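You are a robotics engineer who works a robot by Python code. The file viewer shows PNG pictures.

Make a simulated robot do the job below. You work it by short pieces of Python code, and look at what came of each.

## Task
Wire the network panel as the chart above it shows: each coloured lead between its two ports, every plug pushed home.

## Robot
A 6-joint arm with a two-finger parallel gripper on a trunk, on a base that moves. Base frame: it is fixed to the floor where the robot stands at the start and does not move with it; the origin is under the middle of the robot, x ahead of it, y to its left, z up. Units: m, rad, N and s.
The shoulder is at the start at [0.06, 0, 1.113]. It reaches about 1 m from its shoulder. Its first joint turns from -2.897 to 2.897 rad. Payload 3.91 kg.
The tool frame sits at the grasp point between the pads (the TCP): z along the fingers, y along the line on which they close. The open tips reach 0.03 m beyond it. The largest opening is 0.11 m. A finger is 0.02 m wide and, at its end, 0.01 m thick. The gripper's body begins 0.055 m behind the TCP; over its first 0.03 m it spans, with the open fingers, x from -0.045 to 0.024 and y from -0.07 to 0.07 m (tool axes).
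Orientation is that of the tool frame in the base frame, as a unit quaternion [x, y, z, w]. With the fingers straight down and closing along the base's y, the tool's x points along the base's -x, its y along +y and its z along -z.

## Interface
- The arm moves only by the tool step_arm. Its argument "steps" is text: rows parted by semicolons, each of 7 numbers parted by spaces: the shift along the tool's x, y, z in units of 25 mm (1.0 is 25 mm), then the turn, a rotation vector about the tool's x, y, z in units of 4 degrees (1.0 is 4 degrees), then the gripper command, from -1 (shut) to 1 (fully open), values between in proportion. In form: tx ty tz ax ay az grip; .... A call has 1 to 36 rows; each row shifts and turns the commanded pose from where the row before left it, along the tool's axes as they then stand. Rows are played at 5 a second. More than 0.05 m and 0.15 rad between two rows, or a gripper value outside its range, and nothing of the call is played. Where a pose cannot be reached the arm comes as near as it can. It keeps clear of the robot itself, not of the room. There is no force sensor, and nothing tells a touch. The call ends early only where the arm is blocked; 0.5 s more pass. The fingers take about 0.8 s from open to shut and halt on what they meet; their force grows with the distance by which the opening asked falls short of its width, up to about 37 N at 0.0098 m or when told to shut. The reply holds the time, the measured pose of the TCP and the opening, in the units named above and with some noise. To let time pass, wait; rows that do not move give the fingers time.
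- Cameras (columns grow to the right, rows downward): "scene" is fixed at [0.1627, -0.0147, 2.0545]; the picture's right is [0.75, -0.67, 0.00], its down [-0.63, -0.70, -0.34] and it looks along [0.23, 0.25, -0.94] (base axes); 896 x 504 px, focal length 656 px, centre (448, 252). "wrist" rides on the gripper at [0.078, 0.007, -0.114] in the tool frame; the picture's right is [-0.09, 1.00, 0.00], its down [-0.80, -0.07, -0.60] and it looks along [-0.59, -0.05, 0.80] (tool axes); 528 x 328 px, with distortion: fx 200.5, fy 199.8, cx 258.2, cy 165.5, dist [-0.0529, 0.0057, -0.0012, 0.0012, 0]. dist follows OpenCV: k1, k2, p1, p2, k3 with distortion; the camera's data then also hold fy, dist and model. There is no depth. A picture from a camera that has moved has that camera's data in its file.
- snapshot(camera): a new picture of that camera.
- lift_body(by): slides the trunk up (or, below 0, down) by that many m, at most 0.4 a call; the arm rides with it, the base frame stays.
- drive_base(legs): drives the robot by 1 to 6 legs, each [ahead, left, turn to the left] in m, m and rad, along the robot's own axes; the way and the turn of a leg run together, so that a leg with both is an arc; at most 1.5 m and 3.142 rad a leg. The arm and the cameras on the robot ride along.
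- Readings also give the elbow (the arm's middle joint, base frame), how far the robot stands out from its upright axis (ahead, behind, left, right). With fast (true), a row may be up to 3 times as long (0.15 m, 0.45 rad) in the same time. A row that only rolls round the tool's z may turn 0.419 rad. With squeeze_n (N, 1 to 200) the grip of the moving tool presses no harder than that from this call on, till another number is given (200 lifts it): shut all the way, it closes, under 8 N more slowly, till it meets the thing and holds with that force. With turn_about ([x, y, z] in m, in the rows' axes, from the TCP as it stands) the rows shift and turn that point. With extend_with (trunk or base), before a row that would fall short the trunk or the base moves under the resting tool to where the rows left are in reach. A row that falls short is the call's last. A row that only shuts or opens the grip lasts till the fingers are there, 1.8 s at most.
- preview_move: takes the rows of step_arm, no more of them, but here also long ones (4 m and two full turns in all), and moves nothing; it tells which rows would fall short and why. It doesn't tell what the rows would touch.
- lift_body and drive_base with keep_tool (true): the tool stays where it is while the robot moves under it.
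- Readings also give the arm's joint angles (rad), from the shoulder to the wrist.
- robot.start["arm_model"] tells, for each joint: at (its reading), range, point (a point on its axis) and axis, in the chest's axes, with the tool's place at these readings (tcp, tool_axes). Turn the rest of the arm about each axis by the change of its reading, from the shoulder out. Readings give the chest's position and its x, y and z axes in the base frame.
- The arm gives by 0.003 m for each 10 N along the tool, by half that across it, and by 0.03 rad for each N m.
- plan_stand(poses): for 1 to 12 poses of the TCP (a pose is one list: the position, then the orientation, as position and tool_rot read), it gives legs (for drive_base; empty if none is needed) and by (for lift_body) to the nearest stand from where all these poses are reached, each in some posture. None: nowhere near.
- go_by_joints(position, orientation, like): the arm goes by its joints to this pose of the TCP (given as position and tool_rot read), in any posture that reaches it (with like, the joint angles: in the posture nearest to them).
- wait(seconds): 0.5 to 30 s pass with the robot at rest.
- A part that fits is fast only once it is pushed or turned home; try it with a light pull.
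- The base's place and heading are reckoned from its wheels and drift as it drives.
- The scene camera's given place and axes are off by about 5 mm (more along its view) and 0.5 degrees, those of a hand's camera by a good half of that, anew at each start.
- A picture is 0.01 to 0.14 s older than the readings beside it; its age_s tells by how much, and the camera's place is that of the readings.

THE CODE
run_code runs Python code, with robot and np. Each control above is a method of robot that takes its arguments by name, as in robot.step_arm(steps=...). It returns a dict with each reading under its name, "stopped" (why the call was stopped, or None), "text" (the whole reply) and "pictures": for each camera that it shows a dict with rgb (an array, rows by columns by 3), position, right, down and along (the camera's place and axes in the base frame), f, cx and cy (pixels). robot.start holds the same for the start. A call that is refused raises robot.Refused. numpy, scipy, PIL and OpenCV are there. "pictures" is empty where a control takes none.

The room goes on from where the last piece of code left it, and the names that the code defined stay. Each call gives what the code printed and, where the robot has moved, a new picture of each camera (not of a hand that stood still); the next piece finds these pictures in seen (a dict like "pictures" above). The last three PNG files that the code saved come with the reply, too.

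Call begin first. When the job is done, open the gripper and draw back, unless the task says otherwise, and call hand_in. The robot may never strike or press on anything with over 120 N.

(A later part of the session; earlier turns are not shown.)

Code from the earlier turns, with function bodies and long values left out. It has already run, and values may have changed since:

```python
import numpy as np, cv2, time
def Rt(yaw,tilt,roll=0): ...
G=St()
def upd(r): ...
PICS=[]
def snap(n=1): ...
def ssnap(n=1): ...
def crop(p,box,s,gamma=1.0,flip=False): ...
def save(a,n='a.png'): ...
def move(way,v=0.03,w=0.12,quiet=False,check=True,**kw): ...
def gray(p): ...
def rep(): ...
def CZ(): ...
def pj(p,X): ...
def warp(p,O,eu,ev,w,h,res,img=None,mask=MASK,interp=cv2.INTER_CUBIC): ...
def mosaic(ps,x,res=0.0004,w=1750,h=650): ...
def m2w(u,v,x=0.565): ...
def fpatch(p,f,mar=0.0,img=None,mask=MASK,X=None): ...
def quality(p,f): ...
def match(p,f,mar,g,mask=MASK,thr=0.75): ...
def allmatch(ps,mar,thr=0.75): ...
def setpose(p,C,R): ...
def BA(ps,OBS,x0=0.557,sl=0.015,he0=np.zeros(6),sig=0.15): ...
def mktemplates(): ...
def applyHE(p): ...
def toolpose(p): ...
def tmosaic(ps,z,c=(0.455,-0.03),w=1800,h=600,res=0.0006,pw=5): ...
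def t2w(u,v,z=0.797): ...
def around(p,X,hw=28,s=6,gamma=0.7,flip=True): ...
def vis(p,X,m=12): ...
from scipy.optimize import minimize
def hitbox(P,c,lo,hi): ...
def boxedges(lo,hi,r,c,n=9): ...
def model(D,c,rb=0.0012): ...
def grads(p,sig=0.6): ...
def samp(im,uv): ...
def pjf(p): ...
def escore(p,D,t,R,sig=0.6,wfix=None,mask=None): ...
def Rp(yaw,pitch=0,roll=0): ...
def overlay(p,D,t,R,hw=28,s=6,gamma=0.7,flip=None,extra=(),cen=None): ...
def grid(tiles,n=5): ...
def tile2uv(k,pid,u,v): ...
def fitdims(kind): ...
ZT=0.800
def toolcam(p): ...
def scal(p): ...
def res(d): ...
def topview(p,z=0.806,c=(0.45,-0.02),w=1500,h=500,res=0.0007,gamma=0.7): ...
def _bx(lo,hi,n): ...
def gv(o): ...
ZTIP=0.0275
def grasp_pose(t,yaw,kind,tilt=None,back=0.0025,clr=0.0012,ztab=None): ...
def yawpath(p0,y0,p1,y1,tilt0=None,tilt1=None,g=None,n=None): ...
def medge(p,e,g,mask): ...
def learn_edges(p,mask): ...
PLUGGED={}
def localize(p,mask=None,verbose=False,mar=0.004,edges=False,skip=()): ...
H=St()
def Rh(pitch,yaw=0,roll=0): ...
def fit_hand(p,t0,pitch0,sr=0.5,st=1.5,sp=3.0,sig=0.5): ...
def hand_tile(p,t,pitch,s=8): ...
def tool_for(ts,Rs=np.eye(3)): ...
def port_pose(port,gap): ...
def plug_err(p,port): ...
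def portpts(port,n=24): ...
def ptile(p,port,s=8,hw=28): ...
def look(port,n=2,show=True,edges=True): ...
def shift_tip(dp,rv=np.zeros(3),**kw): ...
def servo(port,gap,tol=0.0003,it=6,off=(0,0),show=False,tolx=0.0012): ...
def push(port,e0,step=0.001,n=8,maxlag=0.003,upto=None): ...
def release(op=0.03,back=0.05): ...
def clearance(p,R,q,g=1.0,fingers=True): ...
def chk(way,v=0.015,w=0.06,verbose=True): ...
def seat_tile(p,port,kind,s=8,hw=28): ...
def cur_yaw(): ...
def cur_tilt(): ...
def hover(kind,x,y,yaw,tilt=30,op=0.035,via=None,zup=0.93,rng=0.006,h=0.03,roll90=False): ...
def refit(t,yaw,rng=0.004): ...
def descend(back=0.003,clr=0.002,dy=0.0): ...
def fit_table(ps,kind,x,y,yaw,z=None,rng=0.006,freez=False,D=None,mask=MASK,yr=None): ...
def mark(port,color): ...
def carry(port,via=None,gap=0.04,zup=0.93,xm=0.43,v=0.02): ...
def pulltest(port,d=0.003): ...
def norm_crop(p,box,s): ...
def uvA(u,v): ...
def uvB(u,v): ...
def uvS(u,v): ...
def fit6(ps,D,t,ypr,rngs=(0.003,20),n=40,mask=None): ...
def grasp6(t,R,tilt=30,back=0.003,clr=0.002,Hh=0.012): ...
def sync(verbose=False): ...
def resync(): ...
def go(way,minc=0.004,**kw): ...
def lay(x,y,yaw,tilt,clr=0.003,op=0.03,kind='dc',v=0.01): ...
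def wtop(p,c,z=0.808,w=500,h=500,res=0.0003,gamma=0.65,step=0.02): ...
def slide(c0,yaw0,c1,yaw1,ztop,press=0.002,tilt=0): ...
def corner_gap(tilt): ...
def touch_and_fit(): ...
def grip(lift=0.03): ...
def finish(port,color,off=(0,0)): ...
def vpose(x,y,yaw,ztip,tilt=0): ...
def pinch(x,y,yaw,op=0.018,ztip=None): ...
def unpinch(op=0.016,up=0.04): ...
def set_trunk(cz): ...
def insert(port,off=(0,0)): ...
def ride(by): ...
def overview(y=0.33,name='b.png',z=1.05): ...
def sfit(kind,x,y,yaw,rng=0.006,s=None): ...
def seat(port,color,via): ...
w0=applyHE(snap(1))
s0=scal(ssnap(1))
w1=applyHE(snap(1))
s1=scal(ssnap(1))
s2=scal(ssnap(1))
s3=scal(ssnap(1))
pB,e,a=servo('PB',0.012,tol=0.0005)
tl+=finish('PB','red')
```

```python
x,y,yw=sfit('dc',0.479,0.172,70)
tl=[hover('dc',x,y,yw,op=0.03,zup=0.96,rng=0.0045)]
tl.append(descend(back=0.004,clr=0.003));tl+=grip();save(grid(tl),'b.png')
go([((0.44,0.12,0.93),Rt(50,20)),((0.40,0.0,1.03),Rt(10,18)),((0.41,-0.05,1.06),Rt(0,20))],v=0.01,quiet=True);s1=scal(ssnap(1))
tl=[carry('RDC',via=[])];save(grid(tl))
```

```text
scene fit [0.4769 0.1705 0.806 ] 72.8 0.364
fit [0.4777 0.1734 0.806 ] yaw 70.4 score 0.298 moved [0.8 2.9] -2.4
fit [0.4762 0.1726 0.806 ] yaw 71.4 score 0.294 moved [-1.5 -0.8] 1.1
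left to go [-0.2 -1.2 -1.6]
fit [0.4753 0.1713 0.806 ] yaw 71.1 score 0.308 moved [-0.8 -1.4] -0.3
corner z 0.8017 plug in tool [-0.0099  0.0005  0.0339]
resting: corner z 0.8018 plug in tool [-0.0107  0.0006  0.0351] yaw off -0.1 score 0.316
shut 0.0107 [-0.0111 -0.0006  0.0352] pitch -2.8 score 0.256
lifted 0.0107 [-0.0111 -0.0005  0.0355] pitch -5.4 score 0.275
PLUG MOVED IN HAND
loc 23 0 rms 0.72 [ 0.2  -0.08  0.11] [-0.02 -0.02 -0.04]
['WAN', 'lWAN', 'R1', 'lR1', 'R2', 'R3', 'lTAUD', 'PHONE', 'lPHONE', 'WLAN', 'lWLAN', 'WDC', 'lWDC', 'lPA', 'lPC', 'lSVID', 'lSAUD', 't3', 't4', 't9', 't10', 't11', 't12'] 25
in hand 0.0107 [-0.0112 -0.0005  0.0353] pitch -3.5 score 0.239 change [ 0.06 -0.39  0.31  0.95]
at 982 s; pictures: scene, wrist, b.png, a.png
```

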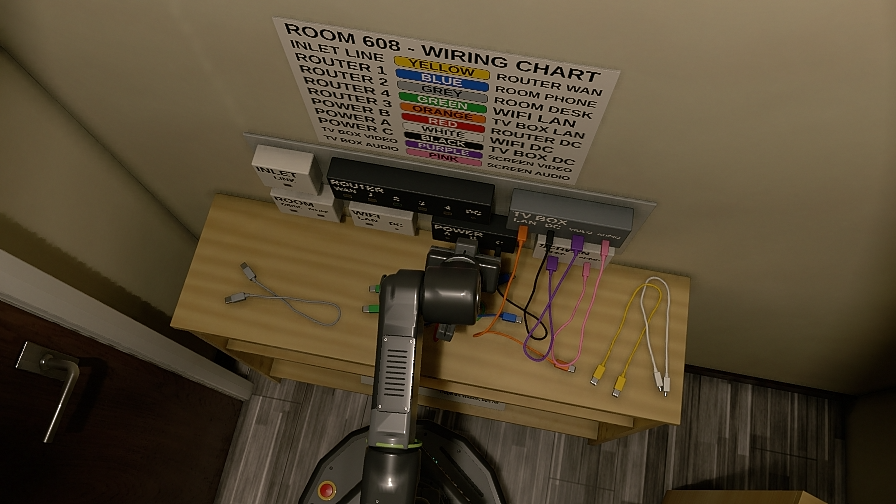

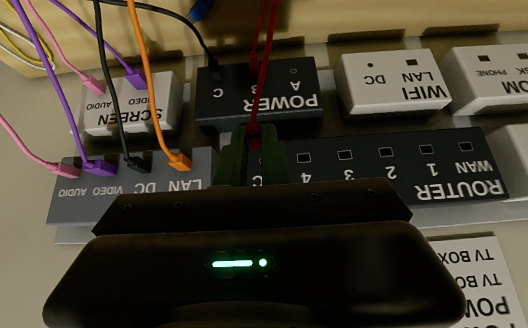

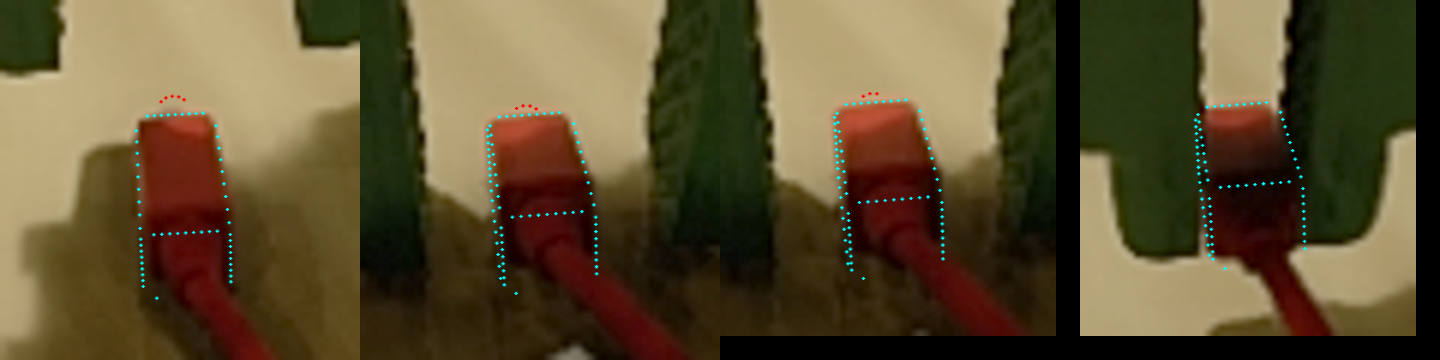

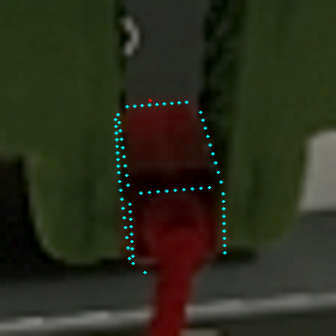

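```python
i0=H.ref['id'];pr=PICS[i0-2];pb=PICS[i0-1];print(pr['open'],pb['open'])
def fit_rest(p,t0,zc_const=True):
    tc=toolcam(p);D=H.D;Rr=Rt(0,H.tilt).T;hz=(Rr.T@(t0-[0.01,0,ZTIP]))[2]
    def mk(v): return t0+Rr@np.array([v[0],v[1],0])*1e-3,Rr@Rp(v[2]*2,v[3]*2)
    f=lambda v,sg:-escore(tc,D,*mk(v),sg)
    V=sorted([(f((a,0,0,b),0.7),a,b) for a in np.arange(-3,3.1,0.75) for b in np.arange(-9,3,0.5)])[:3]
    rs=[minimize(f,[a,0,0,b],args=(0.5,),method='Nelder-Mead',options=dict(initial_simplex=np.r_[[[a,0,0,b]],np.array([a,0,0,b])+0.5*np.eye(4)],xatol=0.02,fatol=1e-5)) for _,a,b in V]
    s=min(rs,key=lambda s:s.fun);t,R=mk(s.x);return t,s.x[3]*2,-s.fun,overlay(tc,D,t,R,28,6)
r=fit_rest(pr,H.t0);print(r[:3]);tl=[r[3]]
t0=r[0].copy();t0[1]=-0.0001
for q in(pb,H.ref,PICS[-1]):
    r2=fit_hand(q,t0,r[1],sr=0.3);print(r2[:3]);tl.append(hand_tile(q,r2[0],r2[1],6))
save(grid(tl))
```

```text
0.0296 0.0107
(array([-0.0093,  0.0009,  0.0343]), np.float64(-11.21850132471393), np.float64(0.34222074612316666))
(array([-0.0098, -0.0004,  0.034 ]), np.float64(-10.651342320072594), np.float64(0.26889788559142785))
(array([-0.0098, -0.0003,  0.034 ]), np.float64(-10.277558094350072), np.float64(0.2811653957232842))
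(array([-0.0098, -0.0003,  0.034 ]), np.float64(-10.298911529410873), np.float64(0.23905761538855516))
at 982 s; pictures: a.png
```

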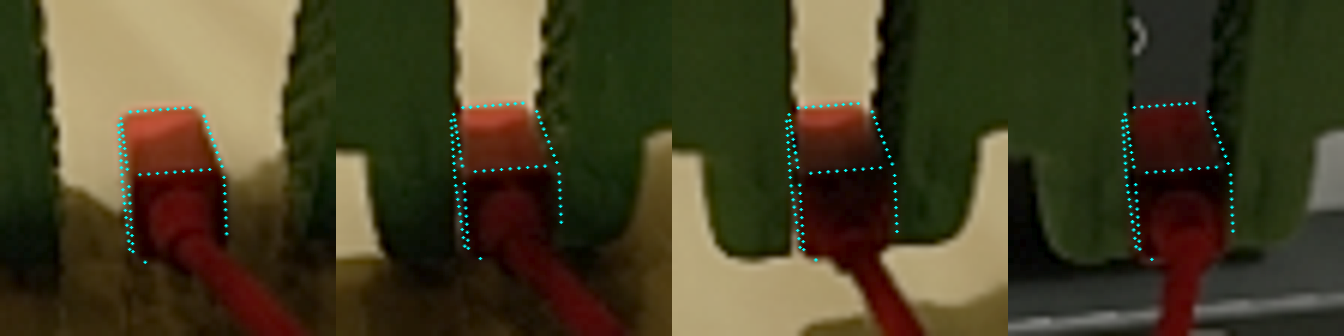

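```python
H.t=np.array([-0.0096,-0.0001,0.0341]);H.pitch=-10.6
def grip(lift=0.03):
    t0_=touch_and_fit();pr=PICS[-1];tc=toolcam(pr);p0=0.0
    r=fit_rest(pr,H.t0);print('free pitch %.1f score %.3f'%r[1:3],r[0])
    if abs(r[1])>2.5: H.t0=r[0];p0=r[1];t0_=r[3];print('PITCHED')
    move([(G.cp+[0,0,0.0008],G.cR,gv(H.D[1]+0.005)),(G.cp+[0,0,0.0008],G.cR,-1)]+[(G.cp+[0,0,0.0008],G.cR)]*2,quiet=True,check=False)
    pb=applyHE(snap(2));t0=H.t0.copy();t0[1]=-0.0001
    r=fit_hand(pb,t0,p0,sr=0.3);print('shut',G.open,r[0],'pitch %.1f score %.3f'%r[1:3])
    move([(G.cp+[0,0,lift],G.cR)],v=0.01,quiet=True)
    pc=applyHE(snap(2));r2=fit_hand(pc,r[0],r[1],sr=0.3);print('lifted',G.open,r2[0],'pitch %.1f score %.3f'%r2[1:3])
    if np.linalg.norm(r2[0]-t0)<0.001 and abs(r2[1]-p0)<2: H.t=(t0+r[0]+r2[0])/3;H.pitch=p0
    else: print('PLUG MOVED IN HAND');H.t,H.pitch=r2[0].copy(),r2[1]
    H.t[1]=-0.0001;H.ref=pc
    return [t0_,hand_tile(pc,r2[0],r2[1],6)]
tl=seat('RDC','red',[]);save(grid(tl))
if 'RDC' in PLUGGED: overview(z=1.1,y=0.37)
```

```text
loc 24 0 rms 0.82 [-0.77  0.02  0.02] [-0.   -0.04 -0.1 ]
['WAN', 'lWAN', 'R1', 'lR1', 'R2', 'R3', 'lTAUD', 'PHONE', 'lPHONE', 'WLAN', 'lWLAN', 'WDC', 'lWDC', 'lPA', 'lPB', 'lPC', 'lSVID', 't3', 't9', 't10', 't11', 't12', 't13', 't15'] 30
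in hand 0.0107 [-0.0099 -0.0003  0.034 ] pitch -10.3 score 0.244 change [ 0.06 -0.15 -0.28  0.14]
servo 2 tip err [-12.46   0.36   0.05] ang [0.1 0.1 0. ] sd [0.04 0.04 0.04] n 23 24 rms 0.9
servo 5 tip err [-1.81  0.07  0.24] ang [0.1 0.1 0. ] sd [0.04 0.04 0.03] n 23 23 rms 1.1
depth/lag -0.6/-0.1(-0.0,-0.6) 0.2/0.4(-0.0,-0.6) 0.9/0.9(-0.0,-0.6) 1.5/1.4(-0.0,-0.6) 2.2/2.0(-0.0,-0.6) 2.5/2.9(-0.0,-0.6) 3.6/3.0(0.0,-0.6) 6.1/2.1(0.0,-0.5) 6.7/3.1(-0.0,-0.5) 8.0/3.3(-0.0,-0.5) 8.1/4.9(-0.0,-0.5) 8.2/6.4(-0.0,-0.5)
in hand [-0.0098 -0.0004  0.0341] pitch -8.8 change [ 0.17 -0.24  0.26  0.91] ang [ 0.1  1.4 -0. ] n 23 20
home
pull test: 8.1 -> 8.0 -> 8.1
released; plugged: 9
at 1016 s; pictures: scene, wrist, a.png, b.png
```

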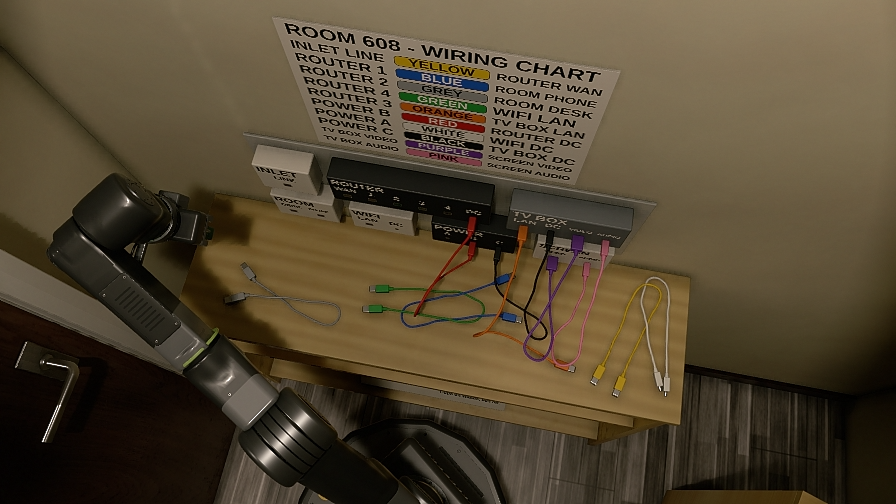

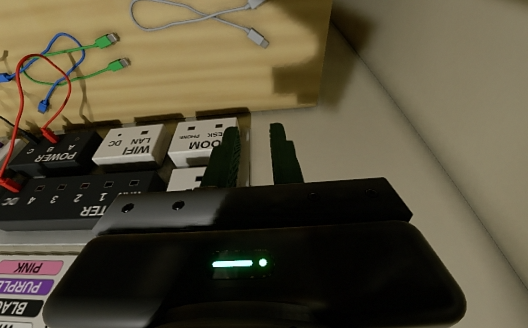

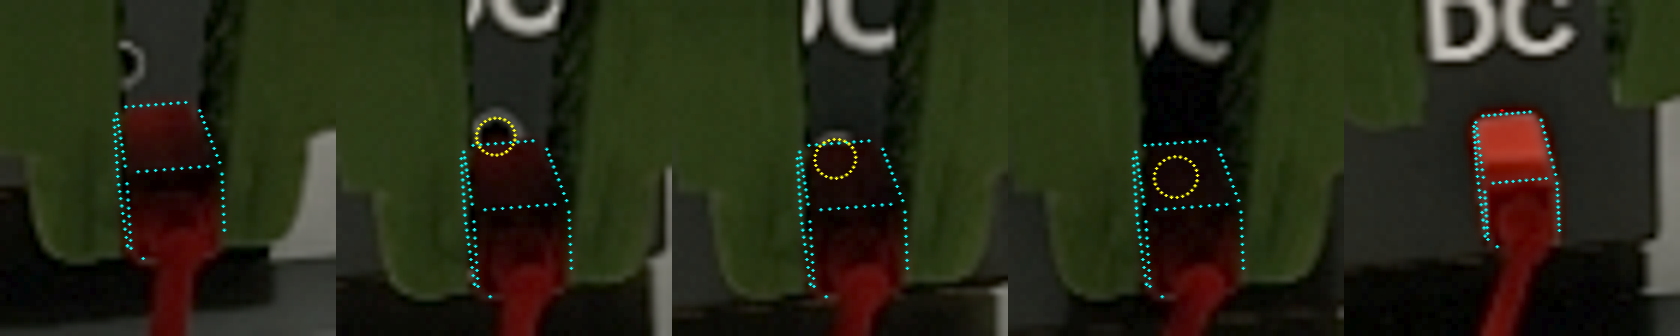

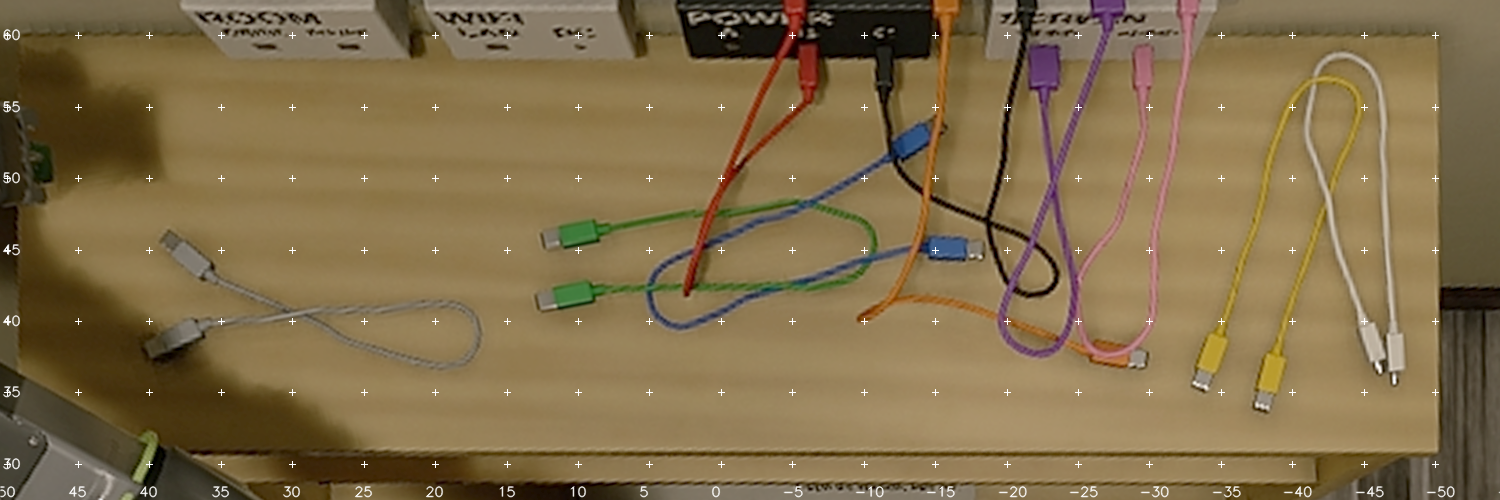

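```python
x,y,yw=sfit('rj',0.415,0.116,101)
tl=[hover('rj',x,y,yw,op=0.03,zup=0.98,rng=0.0045,via=None)]
save(grid(tl))
```

```text
scene fit [0.4164 0.1156 0.806 ] 99.5 0.342
fit [0.4155 0.1155 0.806 ] yaw 100.7 score 0.309 moved [-0.9 -0.1] 1.2
at 1022 s; pictures: scene, wrist, a.png
```

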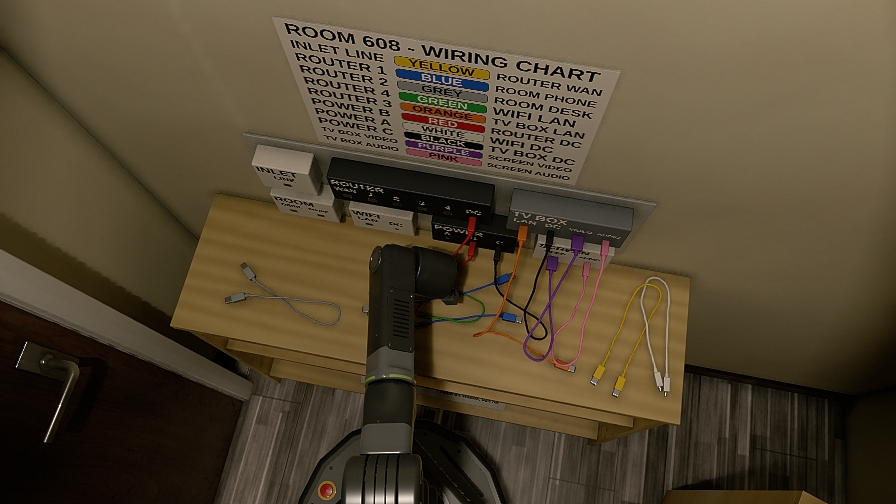

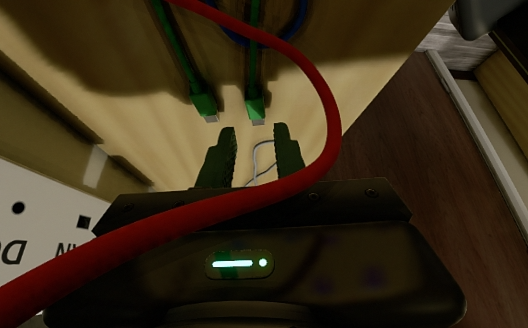

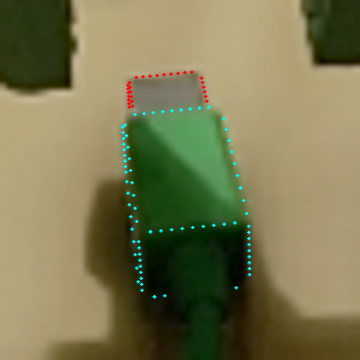

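```python
gt,gy=H.wt.copy(),H.wy
go([(G.cp+[-0.02,0,0.07],Rt(gy,20)),((0.39,0.10,1.02),Rt(gy,10))],v=0.01,quiet=True)
w=applyHE(snap(1))
c=gt-Rp(gy)[:,0]*0.012
go(yawpath(G.cp,gy,(c[0],c[1],1.02),gy-180,10,0,gv(0.03))+[vpose(c[0],c[1],gy-180,0.86)],quiet=True)
w2=applyHE(snap(2));t,yw,s=fit_table([w2],'rj',gt[0],gt[1],gy,rng=0.003);print(t,yw,s)
save(np.hstack([w['rgb'][:200],w2['rgb'][:200]]))
```

```text
[0.4149 0.1155 0.806 ] 102.10524708555992 0.2861025744092984
at 1034 s; pictures: scene, wrist, a.png
```

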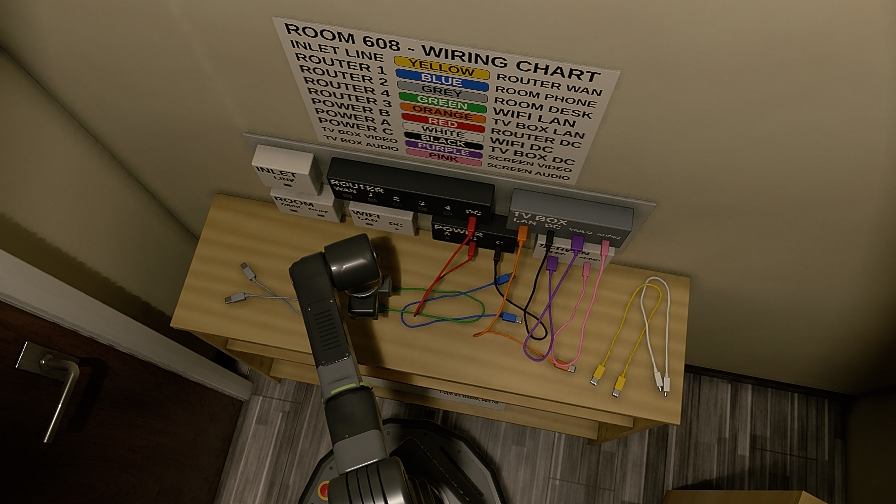

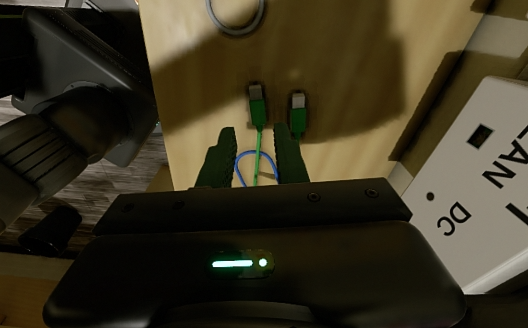

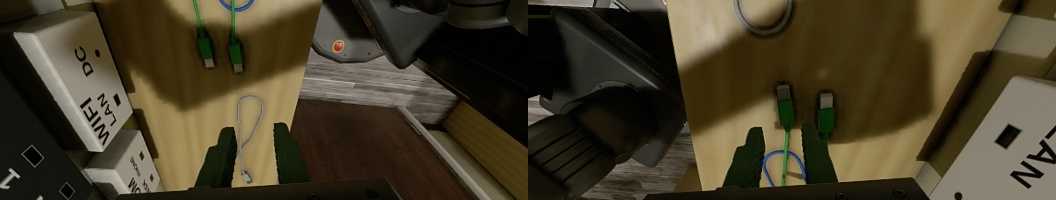

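```python
c=t-Rp(yw)[:,0]*0.012
tl=pinch(c[0],c[1],yw-180,op=0.028,ztip=ZT+0.002)
ims=[]
for x,y,yy in[(0.365,0.17,-65),(0.34,0.29,-80),(0.34,0.41,-85)]:
    go([vpose(x,y,yy,0.818)],v=0.006,w=0.05,quiet=True);ims.append(scal(ssnap(1)))
save(np.hstack([crop(q,(300,240,540,380),2.3,0.6) for q in ims]))
```

```text
at [0.4166 0.105  0.8332] err [-0.86  1.31  1.2 ] [-0.32  0.07 -0.25] open 0.0277
at [0.4163 0.1056 0.8324] err [-1.16  1.91  0.4 ] [-0.32  0.07 -0.25] open 0.0138
at [0.4177 0.1043 0.8386] err [0.24 0.61 0.6 ] [-0.25 -0.03 -0.25] open 0.0138
at 1053 s; pictures: scene, wrist, a.png
```

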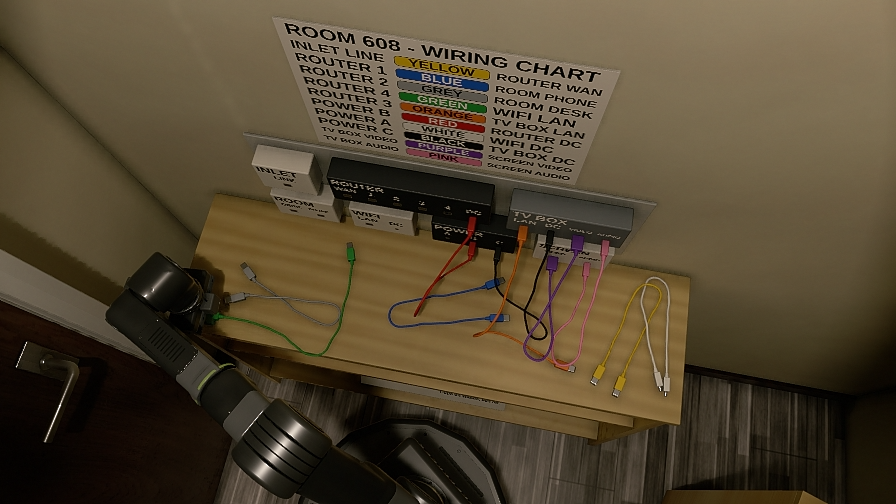

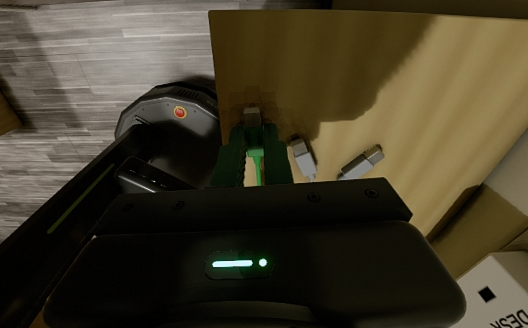

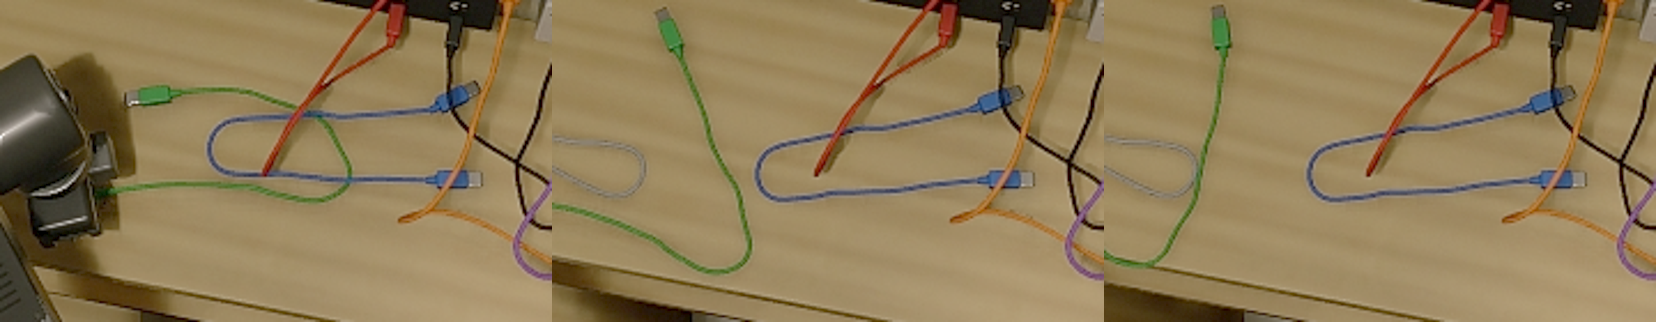

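```python
go([vpose(0.348,0.435,-88,0.814)],v=0.005,quiet=True);go([vpose(0.348,0.435,-88,0.8025)],v=0.004,quiet=True,minc=0.001)
unpinch(0.026,0.08)
go([((0.39,0.25,0.96),Rt(-60,5)),((0.40,0.09,0.93),Rt(-50,8),gv(0.05))],quiet=True);w=localize(snap(2))
save(wtop(w,(0.42,0.05),z=0.802,w=600,h=500,res=0.0004))
```

```text
at 1064 s; pictures: scene, wrist, a.png
```

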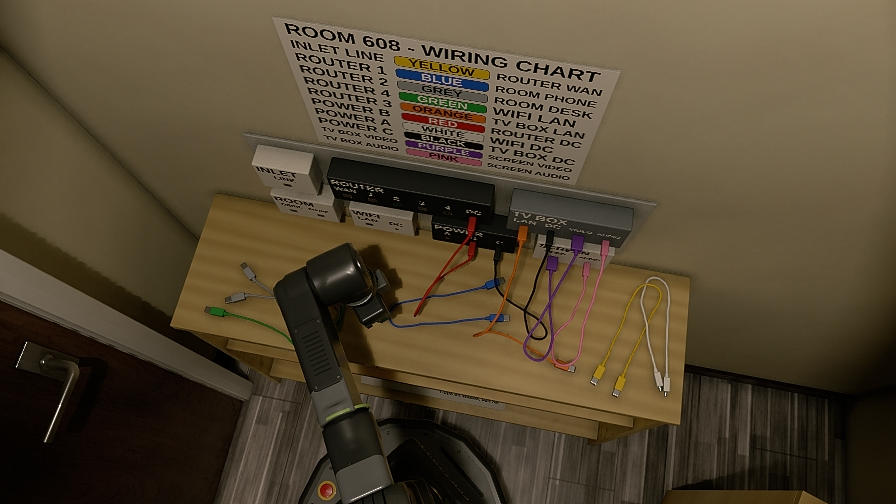

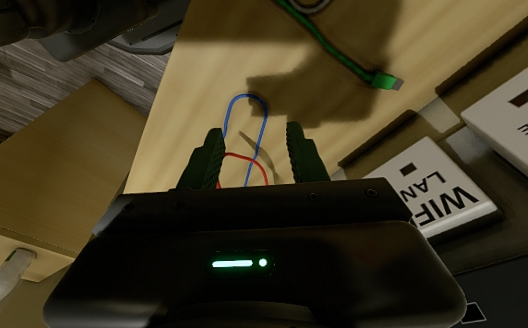

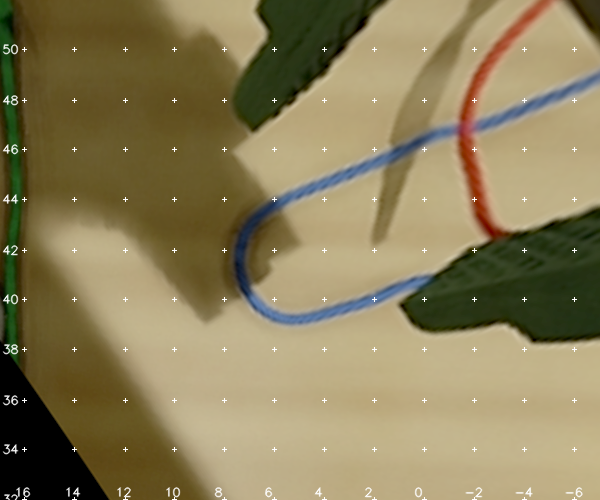

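```python
tl=pinch(0.431,0.069,-36)
ims=[]
if G.open>0.002:
    go([vpose(0.44,0.14,-36,0.82),vpose(0.45,0.22,-30,0.86),vpose(0.45,0.27,-20,0.93)],v=0.006,quiet=True);ims.append(scal(ssnap(1)))
    go([vpose(0.45,0.22,-10,1.02),vpose(0.45,0.18,0,1.09,10)],v=0.005,quiet=True);upd(robot.wait(seconds=2));ims.append(scal(ssnap(1)))
    w=applyHE(snap(1));print(G.open)
    save(np.hstack([crop(q,(280,230,520,370),2.5,0.6) for q in ims]))
```

```text
at [0.4311 0.0691 0.8299] err [ 0.1   0.14 -0.1 ] [-0.16 -0.02 -0.21] open 0.018
at [0.4308 0.0694 0.8299] err [-0.22  0.38 -0.1 ] [-0.23 -0.12  0.13] open 0.0031
at [0.4316 0.0691 0.8349] err [ 0.6   0.14 -1.1 ] [-0.23 -0.12  0.13] open 0.0031
0.0031
at 1091 s; pictures: scene, wrist, a.png
```

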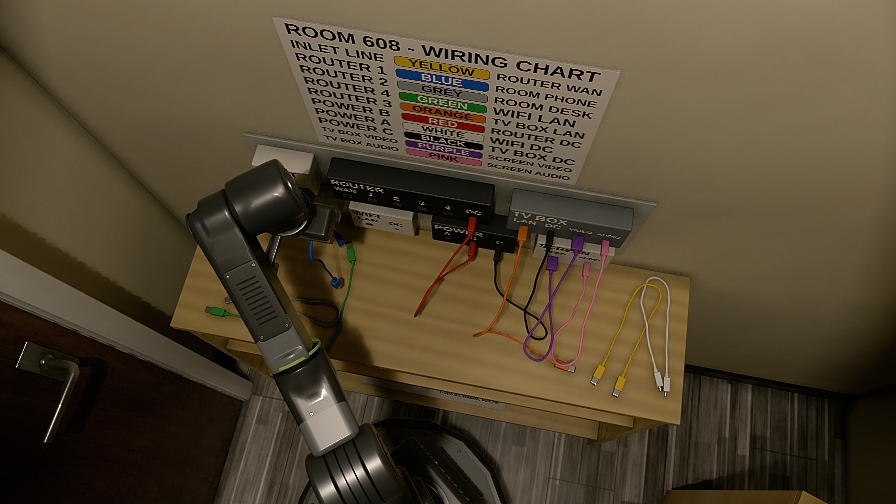

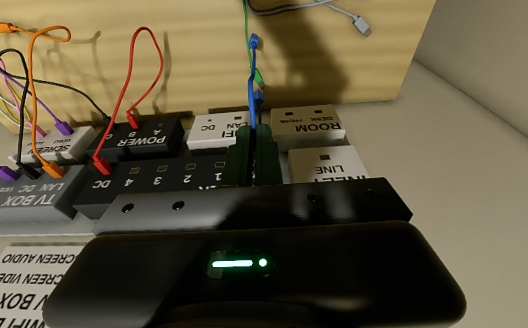

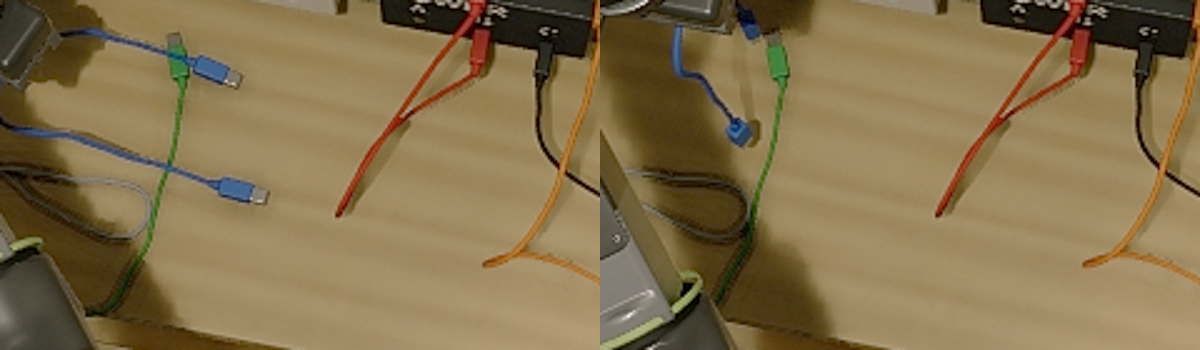

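```python
go([vpose(0.465,0.44,3,1.09,10)],v=0.005,quiet=True);upd(robot.wait(seconds=2));w0=applyHE(snap(1))
go([vpose(0.47,0.445,3,1.035,8)],v=0.004,quiet=True);w1=applyHE(snap(1))
save(np.hstack([crop(q,(180,0,330,130),3.5,0.6,True) for q in(w0,w1)]))
```

```text
ik fails [0.4572 0.3964 1.1199]
ik fails [0.4572 0.3964 1.1199]
Traceback (most recent call last):
  File "code106", line 2, in <module>
    go([vpose(0.465,0.44,3,1.09,10)],v=0.005,quiet=True);upd(robot.wait(seconds=2));w0=applyHE(snap(1))
    ~~^^^^^^^^^^^^^^^^^^^^^^^^^^^^^^^^^^^^^^^^^^^^^^^^^^
  File "code51", line 14, in go
    if c<minc: chk(way); raise Halt('clearance')
                         ^^^^^^^^^^^^^^^^^^^^^^^
Halt: clearance
at 1091 s; pictures: none, as the robot has not moved
```

```python
set_trunk(0.88)
go([vpose(0.465,0.435,3,1.09,10)],v=0.005,quiet=True);upd(robot.wait(seconds=2));w0=applyHE(snap(1))
go([vpose(0.47,0.44,3,1.035,8)],v=0.004,quiet=True);w1=applyHE(snap(1))
save(np.hstack([crop(q,(180,0,330,130),3.5,0.6,True) for q in(w0,w1)]))
```

```text
trunk 0.8765 [-1.335  0.236  0.     1.162 -0.112  1.606  0.679]
at 1112 s; pictures: scene, wrist, a.png
```

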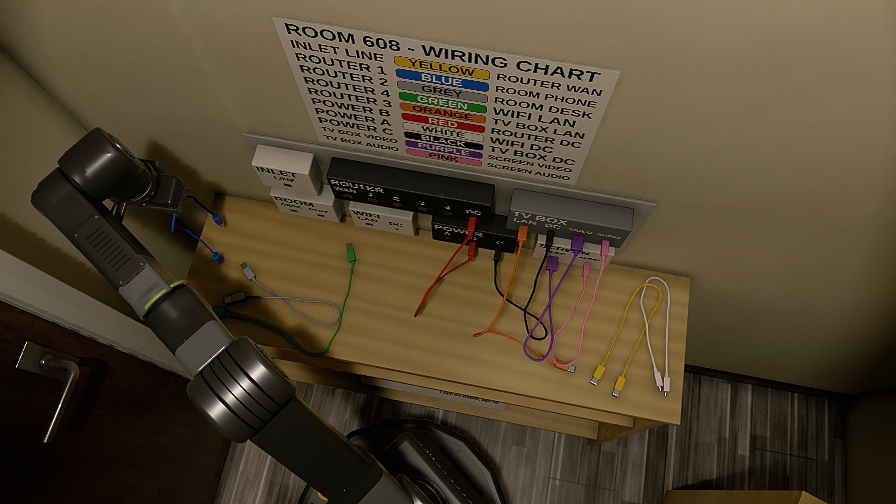

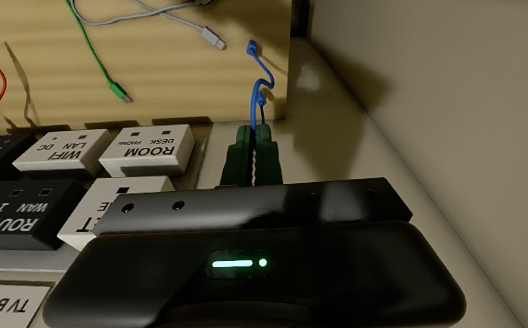

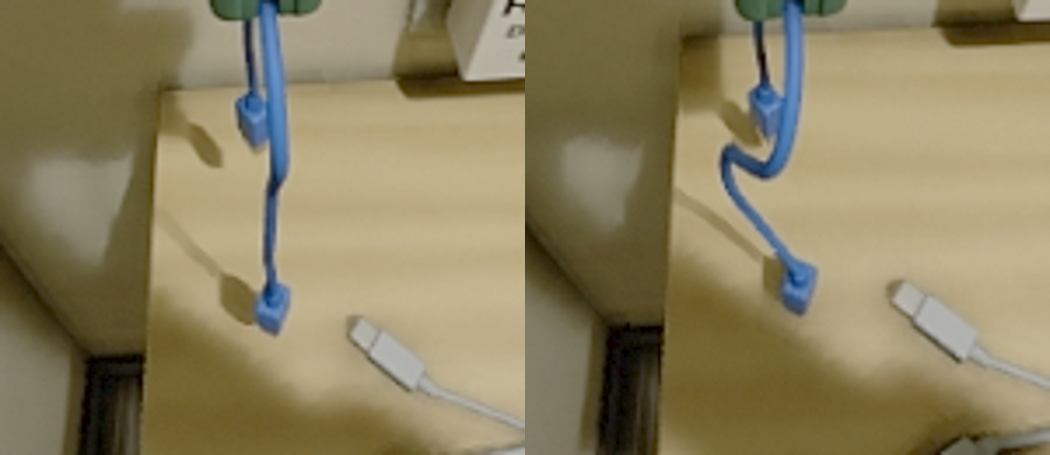

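```python
go([vpose(0.47,0.40,3,1.035,6),vpose(0.472,0.33,0,1.0,4),vpose(0.477,0.26,0,0.93,0),vpose(0.48,0.225,0,0.86,0),vpose(0.48,0.22,0,0.81,0)],v=0.005,quiet=True)
go([vpose(0.48,0.22,0,0.8025)],v=0.003,quiet=True,minc=0.001);unpinch(0.016,0.07)
go([((0.44,0.2,1.05),Rt(0,10)),((0.42,-0.05,1.13),Rt(-10,15)),((0.42,-0.36,1.12),Rt(-30,15))],quiet=True);H.s=scal(ssnap(2));save(topview(H.s))
```

```text
at 1137 s; pictures: scene, wrist, a.png
```

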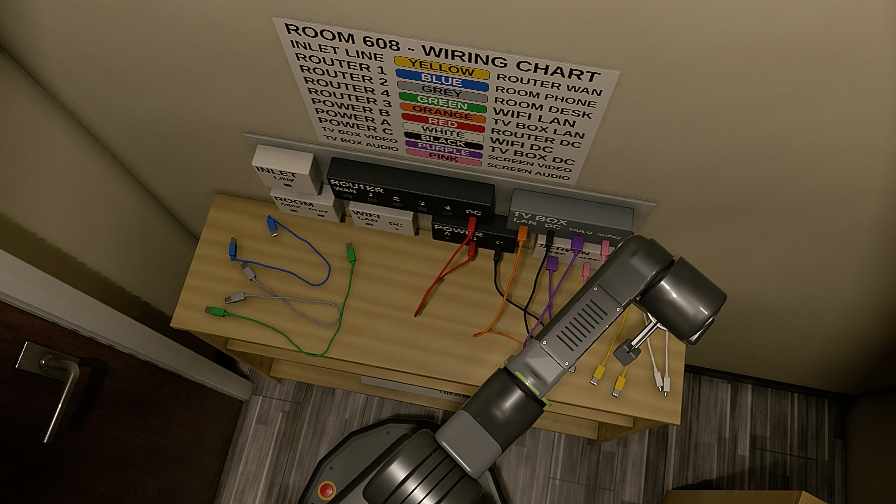

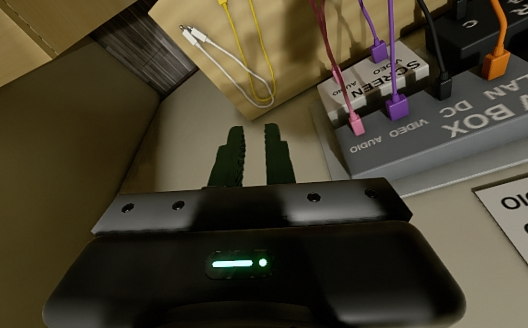

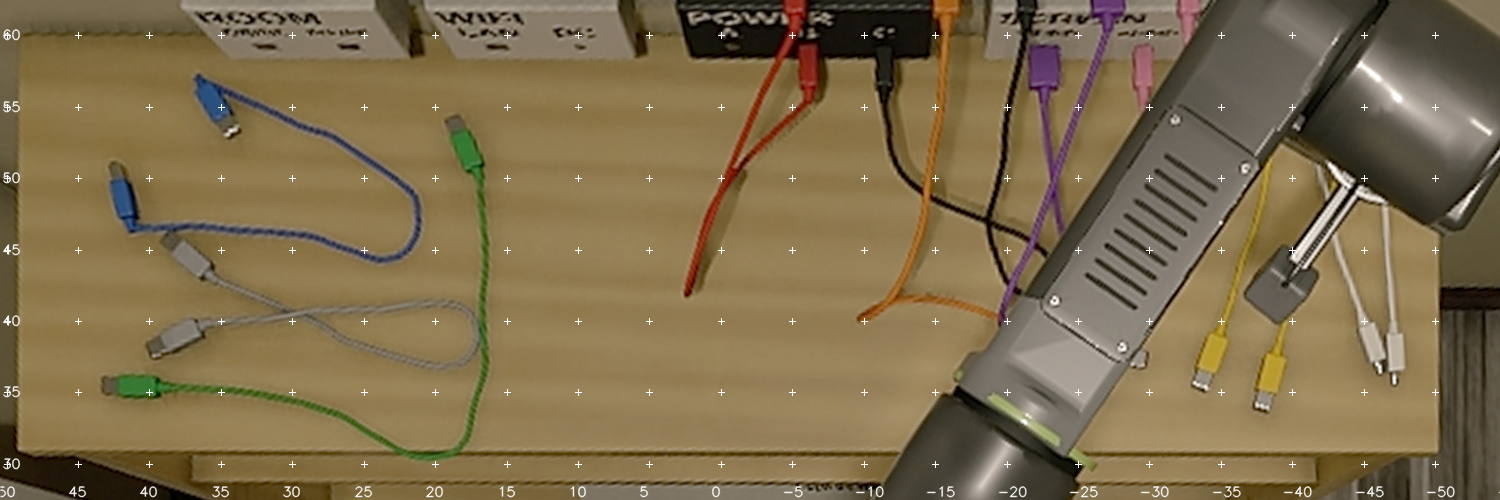

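```python
set_trunk(0.80)
go([((0.42,-0.43,1.0),Rt(0,10)),((0.41,-0.445,0.90),Rt(10,0),gv(0.08))],quiet=True);w=localize(snap(2))
save(wtop(w,(0.42,-0.43),z=0.804,w=600,h=600,res=0.0003))
```

```text
trunk 0.8012 [-0.044  0.314  0.     0.857  0.019  1.707 -0.072]
at 1142 s; pictures: scene, wrist, a.png
```

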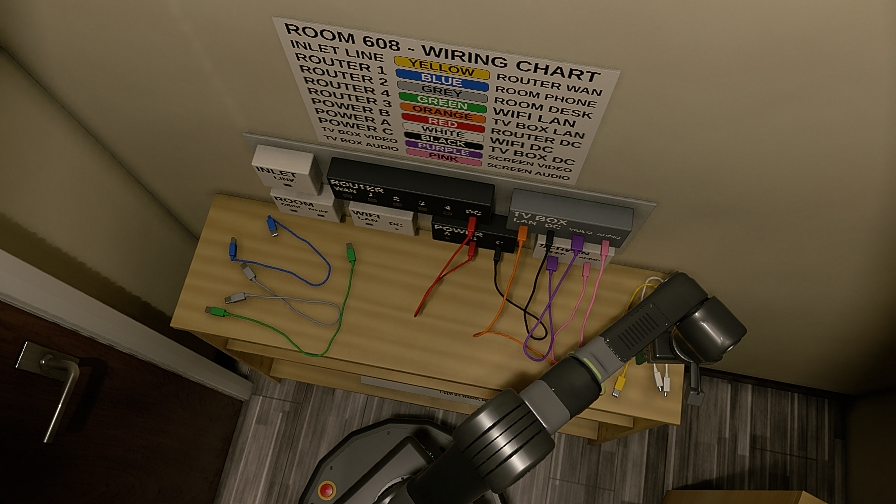

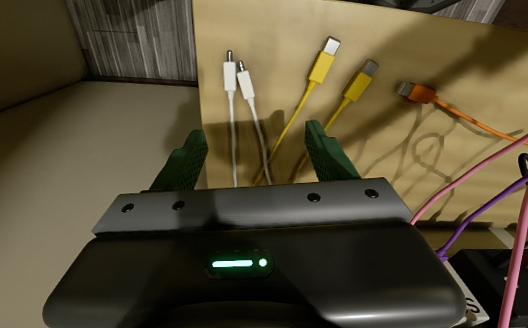

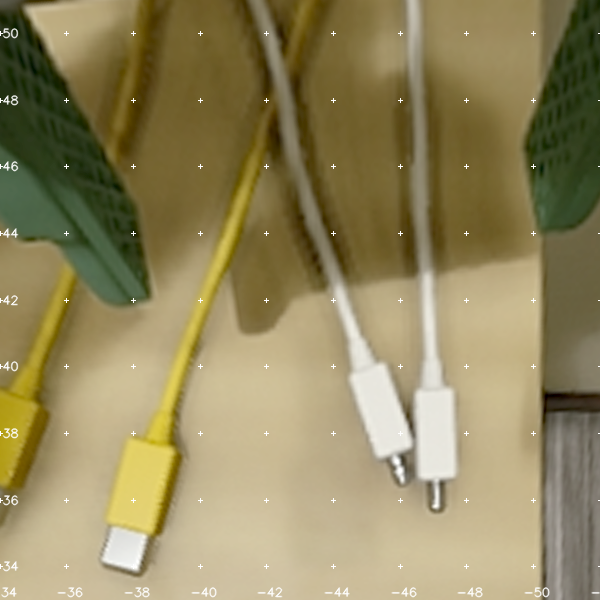

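```python
tl=pinch(0.421,-0.4415,20,op=0.015)
if G.open>0.002:
    go([vpose(0.422,-0.440,18,0.812),vpose(0.424,-0.428,3,0.812),vpose(0.424,-0.428,3,0.8025)],v=0.003,w=0.04,quiet=True,minc=0.001);unpinch(0.014,0.06)
go([((0.41,-0.445,0.90),Rt(5,0),gv(0.08))],quiet=True);w=localize(snap(2))
save(wtop(w,(0.42,-0.43),z=0.804,w=600,h=600,res=0.0003))
```

```text
at [ 0.4215 -0.4405  0.8313] err [0.47 1.04 1.3 ] [0.13 0.1  0.05] open 0.0148
at [ 0.422  -0.4402  0.8314] err [1.01 1.26 1.4 ] [0.15 0.21 0.05] open 0.0028
at [ 0.4216 -0.4415  0.8367] err [ 0.56 -0.02  0.7 ] [0.15 0.21 0.05] open 0.0028
at 1156 s; pictures: scene, wrist, a.png
```

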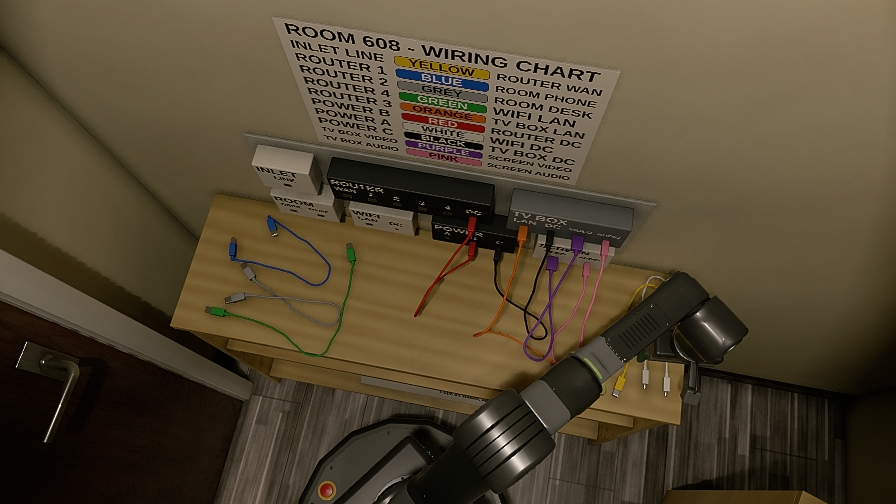

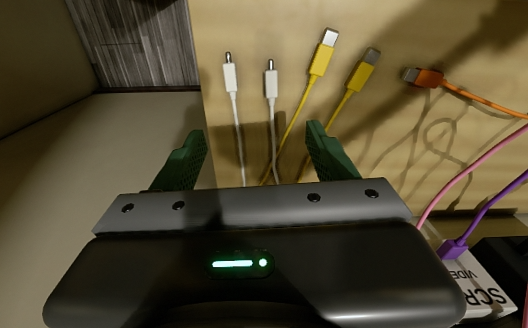

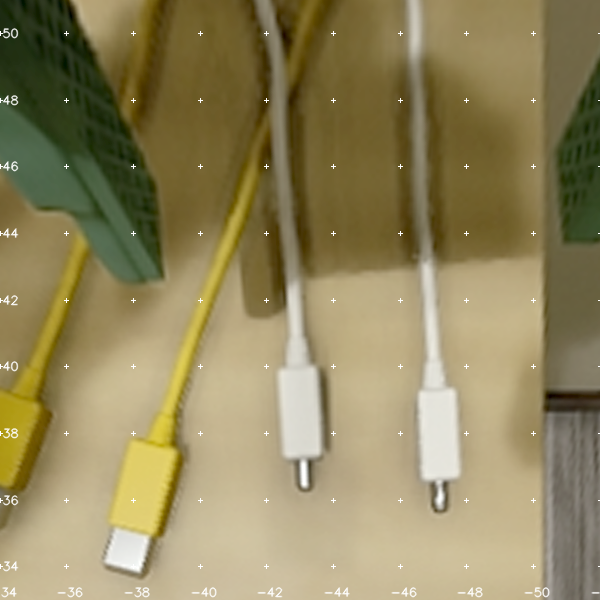

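```python
t,yw,s=fit_table([w],'dc',0.374,-0.4305,-177,rng=0.003);print(t,yw,s)
gp,gR=grasp_pose(t,yw,'dc')
H.vy=0
via=[((0.39,-0.45,0.97),Rt(0,5))]
chk(via+yawpath(via[0][0],0,np.r_[gp[:2],0.95],yw,5,15)+[(gp,gR)])
tl=[hover('dc',t[0],t[1],yw,op=0.027,zup=0.95,rng=0.003,via=via)]
tl.append(descend(back=0.004,clr=0.003));tl+=grip(0.02);save(grid(tl))
```

```text
[ 0.3726 -0.432   0.806 ] -173.49638900267152 0.3169730877491059
clear -0.002 boxes 1 sv 0.139 qmin [-0.04  0.44  0.    1.   -0.33  1.42 -0.81] qmax [0.14 0.75 0.   1.15 0.06 1.75 2.47] 
clear -0.002 boxes 1 sv 0.137 qmin [-0.04  0.46  0.    0.99 -0.34  1.47 -0.81] qmax [0.14 0.72 0.   1.12 0.06 1.75 2.45] 
Traceback (most recent call last):
  File "code111", line 7, in <module>
    tl=[hover('dc',t[0],t[1],yw,op=0.027,zup=0.95,rng=0.003,via=via)]
        ~~~~~^^^^^^^^^^^^^^^^^^^^^^^^^^^^^^^^^^^^^^^^^^^^^^^^^^^^^^^
  File "code41", line 12, in hover
    go(way,quiet=True);return refit(t,yaw,rng)
    ~~^^^^^^^^^^^^^^^^
  File "code51", line 14, in go
    if c<minc: chk(way); raise Halt('clearance')
                         ^^^^^^^^^^^^^^^^^^^^^^^
Halt: clearance
at 1156 s; pictures: none, as the robot has not moved
```

```python
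yw=-176.5;H.vy=0
gp,gR=grasp_pose(t,yw,'dc',25);chk(via+yawpath(via[0][0],0,np.r_[gp[:2],0.95],yw,5,15)+[(gp+[0,0,0.004],gR)])
tl=[hover('dc',t[0],t[1],yw,tilt=25,op=0.027,zup=0.95,rng=0.003,via=via)]
tl.append(descend(back=0.004,clr=0.003));tl+=grip(0.02);save(grid(tl))
```

```text
clear 0.009 table 19 sv 0.139 qmin [-0.02  0.44  0.    0.99 -0.27  1.42 -0.81] qmax [0.14 0.72 0.   1.15 0.06 1.76 2.49] 
fit [ 0.37   -0.4305  0.806 ] yaw -178.3 score 0.310 moved [-2.6  1.5] -1.8
fit [ 0.3696 -0.4294  0.806 ] yaw -178.9 score 0.295 moved [-0.4  1.1] -0.6
left to go [-0.3  1.  -1.9]
fit [ 0.3686 -0.4297  0.806 ] yaw -181.2 score 0.285 moved [-1.  -0.3] -2.3
corner z 0.8036 plug in tool [-0.012  -0.0001  0.0351]
resting: corner z 0.8035 plug in tool [-0.011   0.0001  0.0332] yaw off -2.2 score 0.281
free pitch 1.1 score 0.288 [-0.011   0.0002  0.0332]
shut 0.0109 [-0.0111 -0.      0.0332] pitch 0.4 score 0.301
lifted 0.0109 [-0.0112  0.0001  0.0332] pitch 0.4 score 0.300
at 1171 s; pictures: scene, wrist, a.png
```

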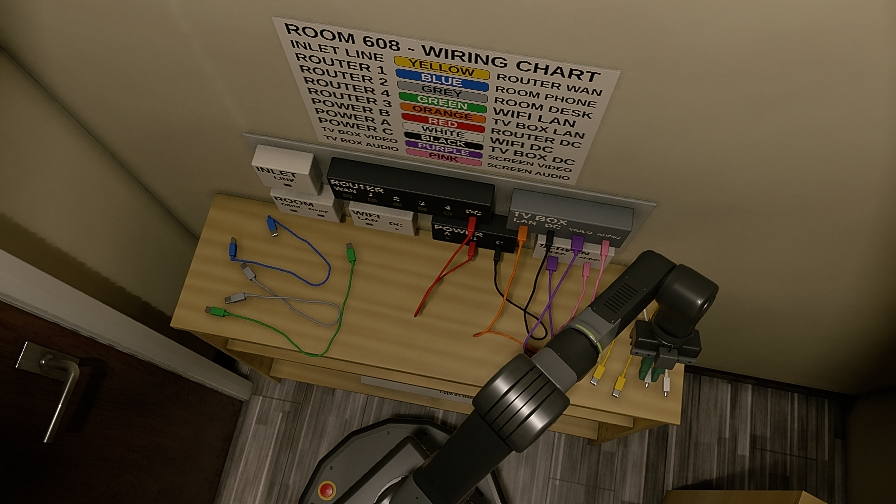

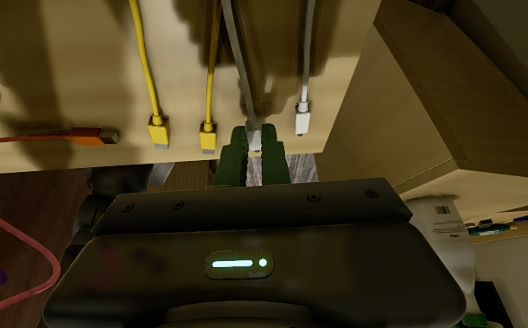

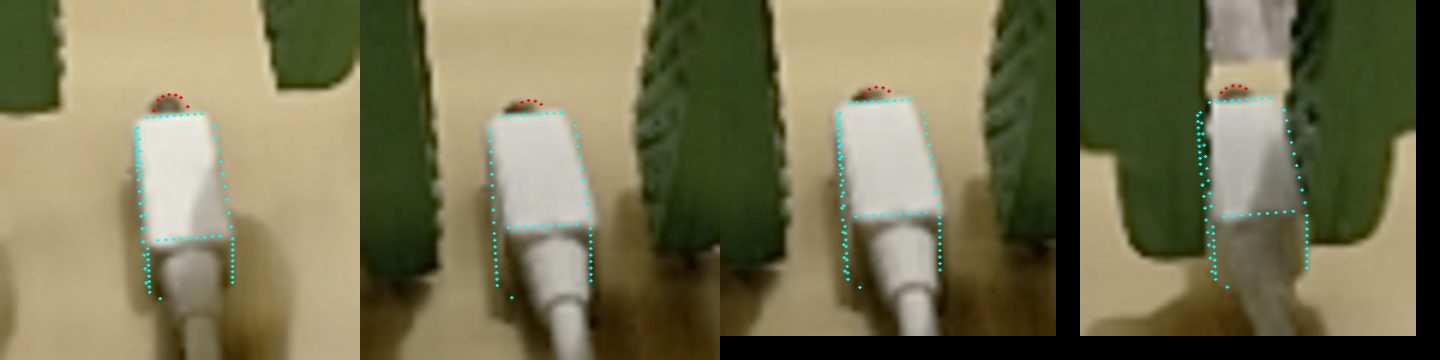

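```python
ims=[]
go([((0.40,-0.48,0.88),Rt(-165,20)),((0.42,-0.54,0.90),Rt(-130,15))],v=0.005,w=0.05,quiet=True);ims.append(scal(ssnap(1)));wa=applyHE(snap(1))
go([((0.44,-0.56,0.96),Rt(-110,10))],v=0.005,w=0.05,quiet=True);ims.append(scal(ssnap(1)));wb=applyHE(snap(1))
save(np.hstack([crop(q,(580,250,740,420),3.5,0.6) for q in ims]))
```

```text
at 1181 s; pictures: scene, wrist, a.png
```

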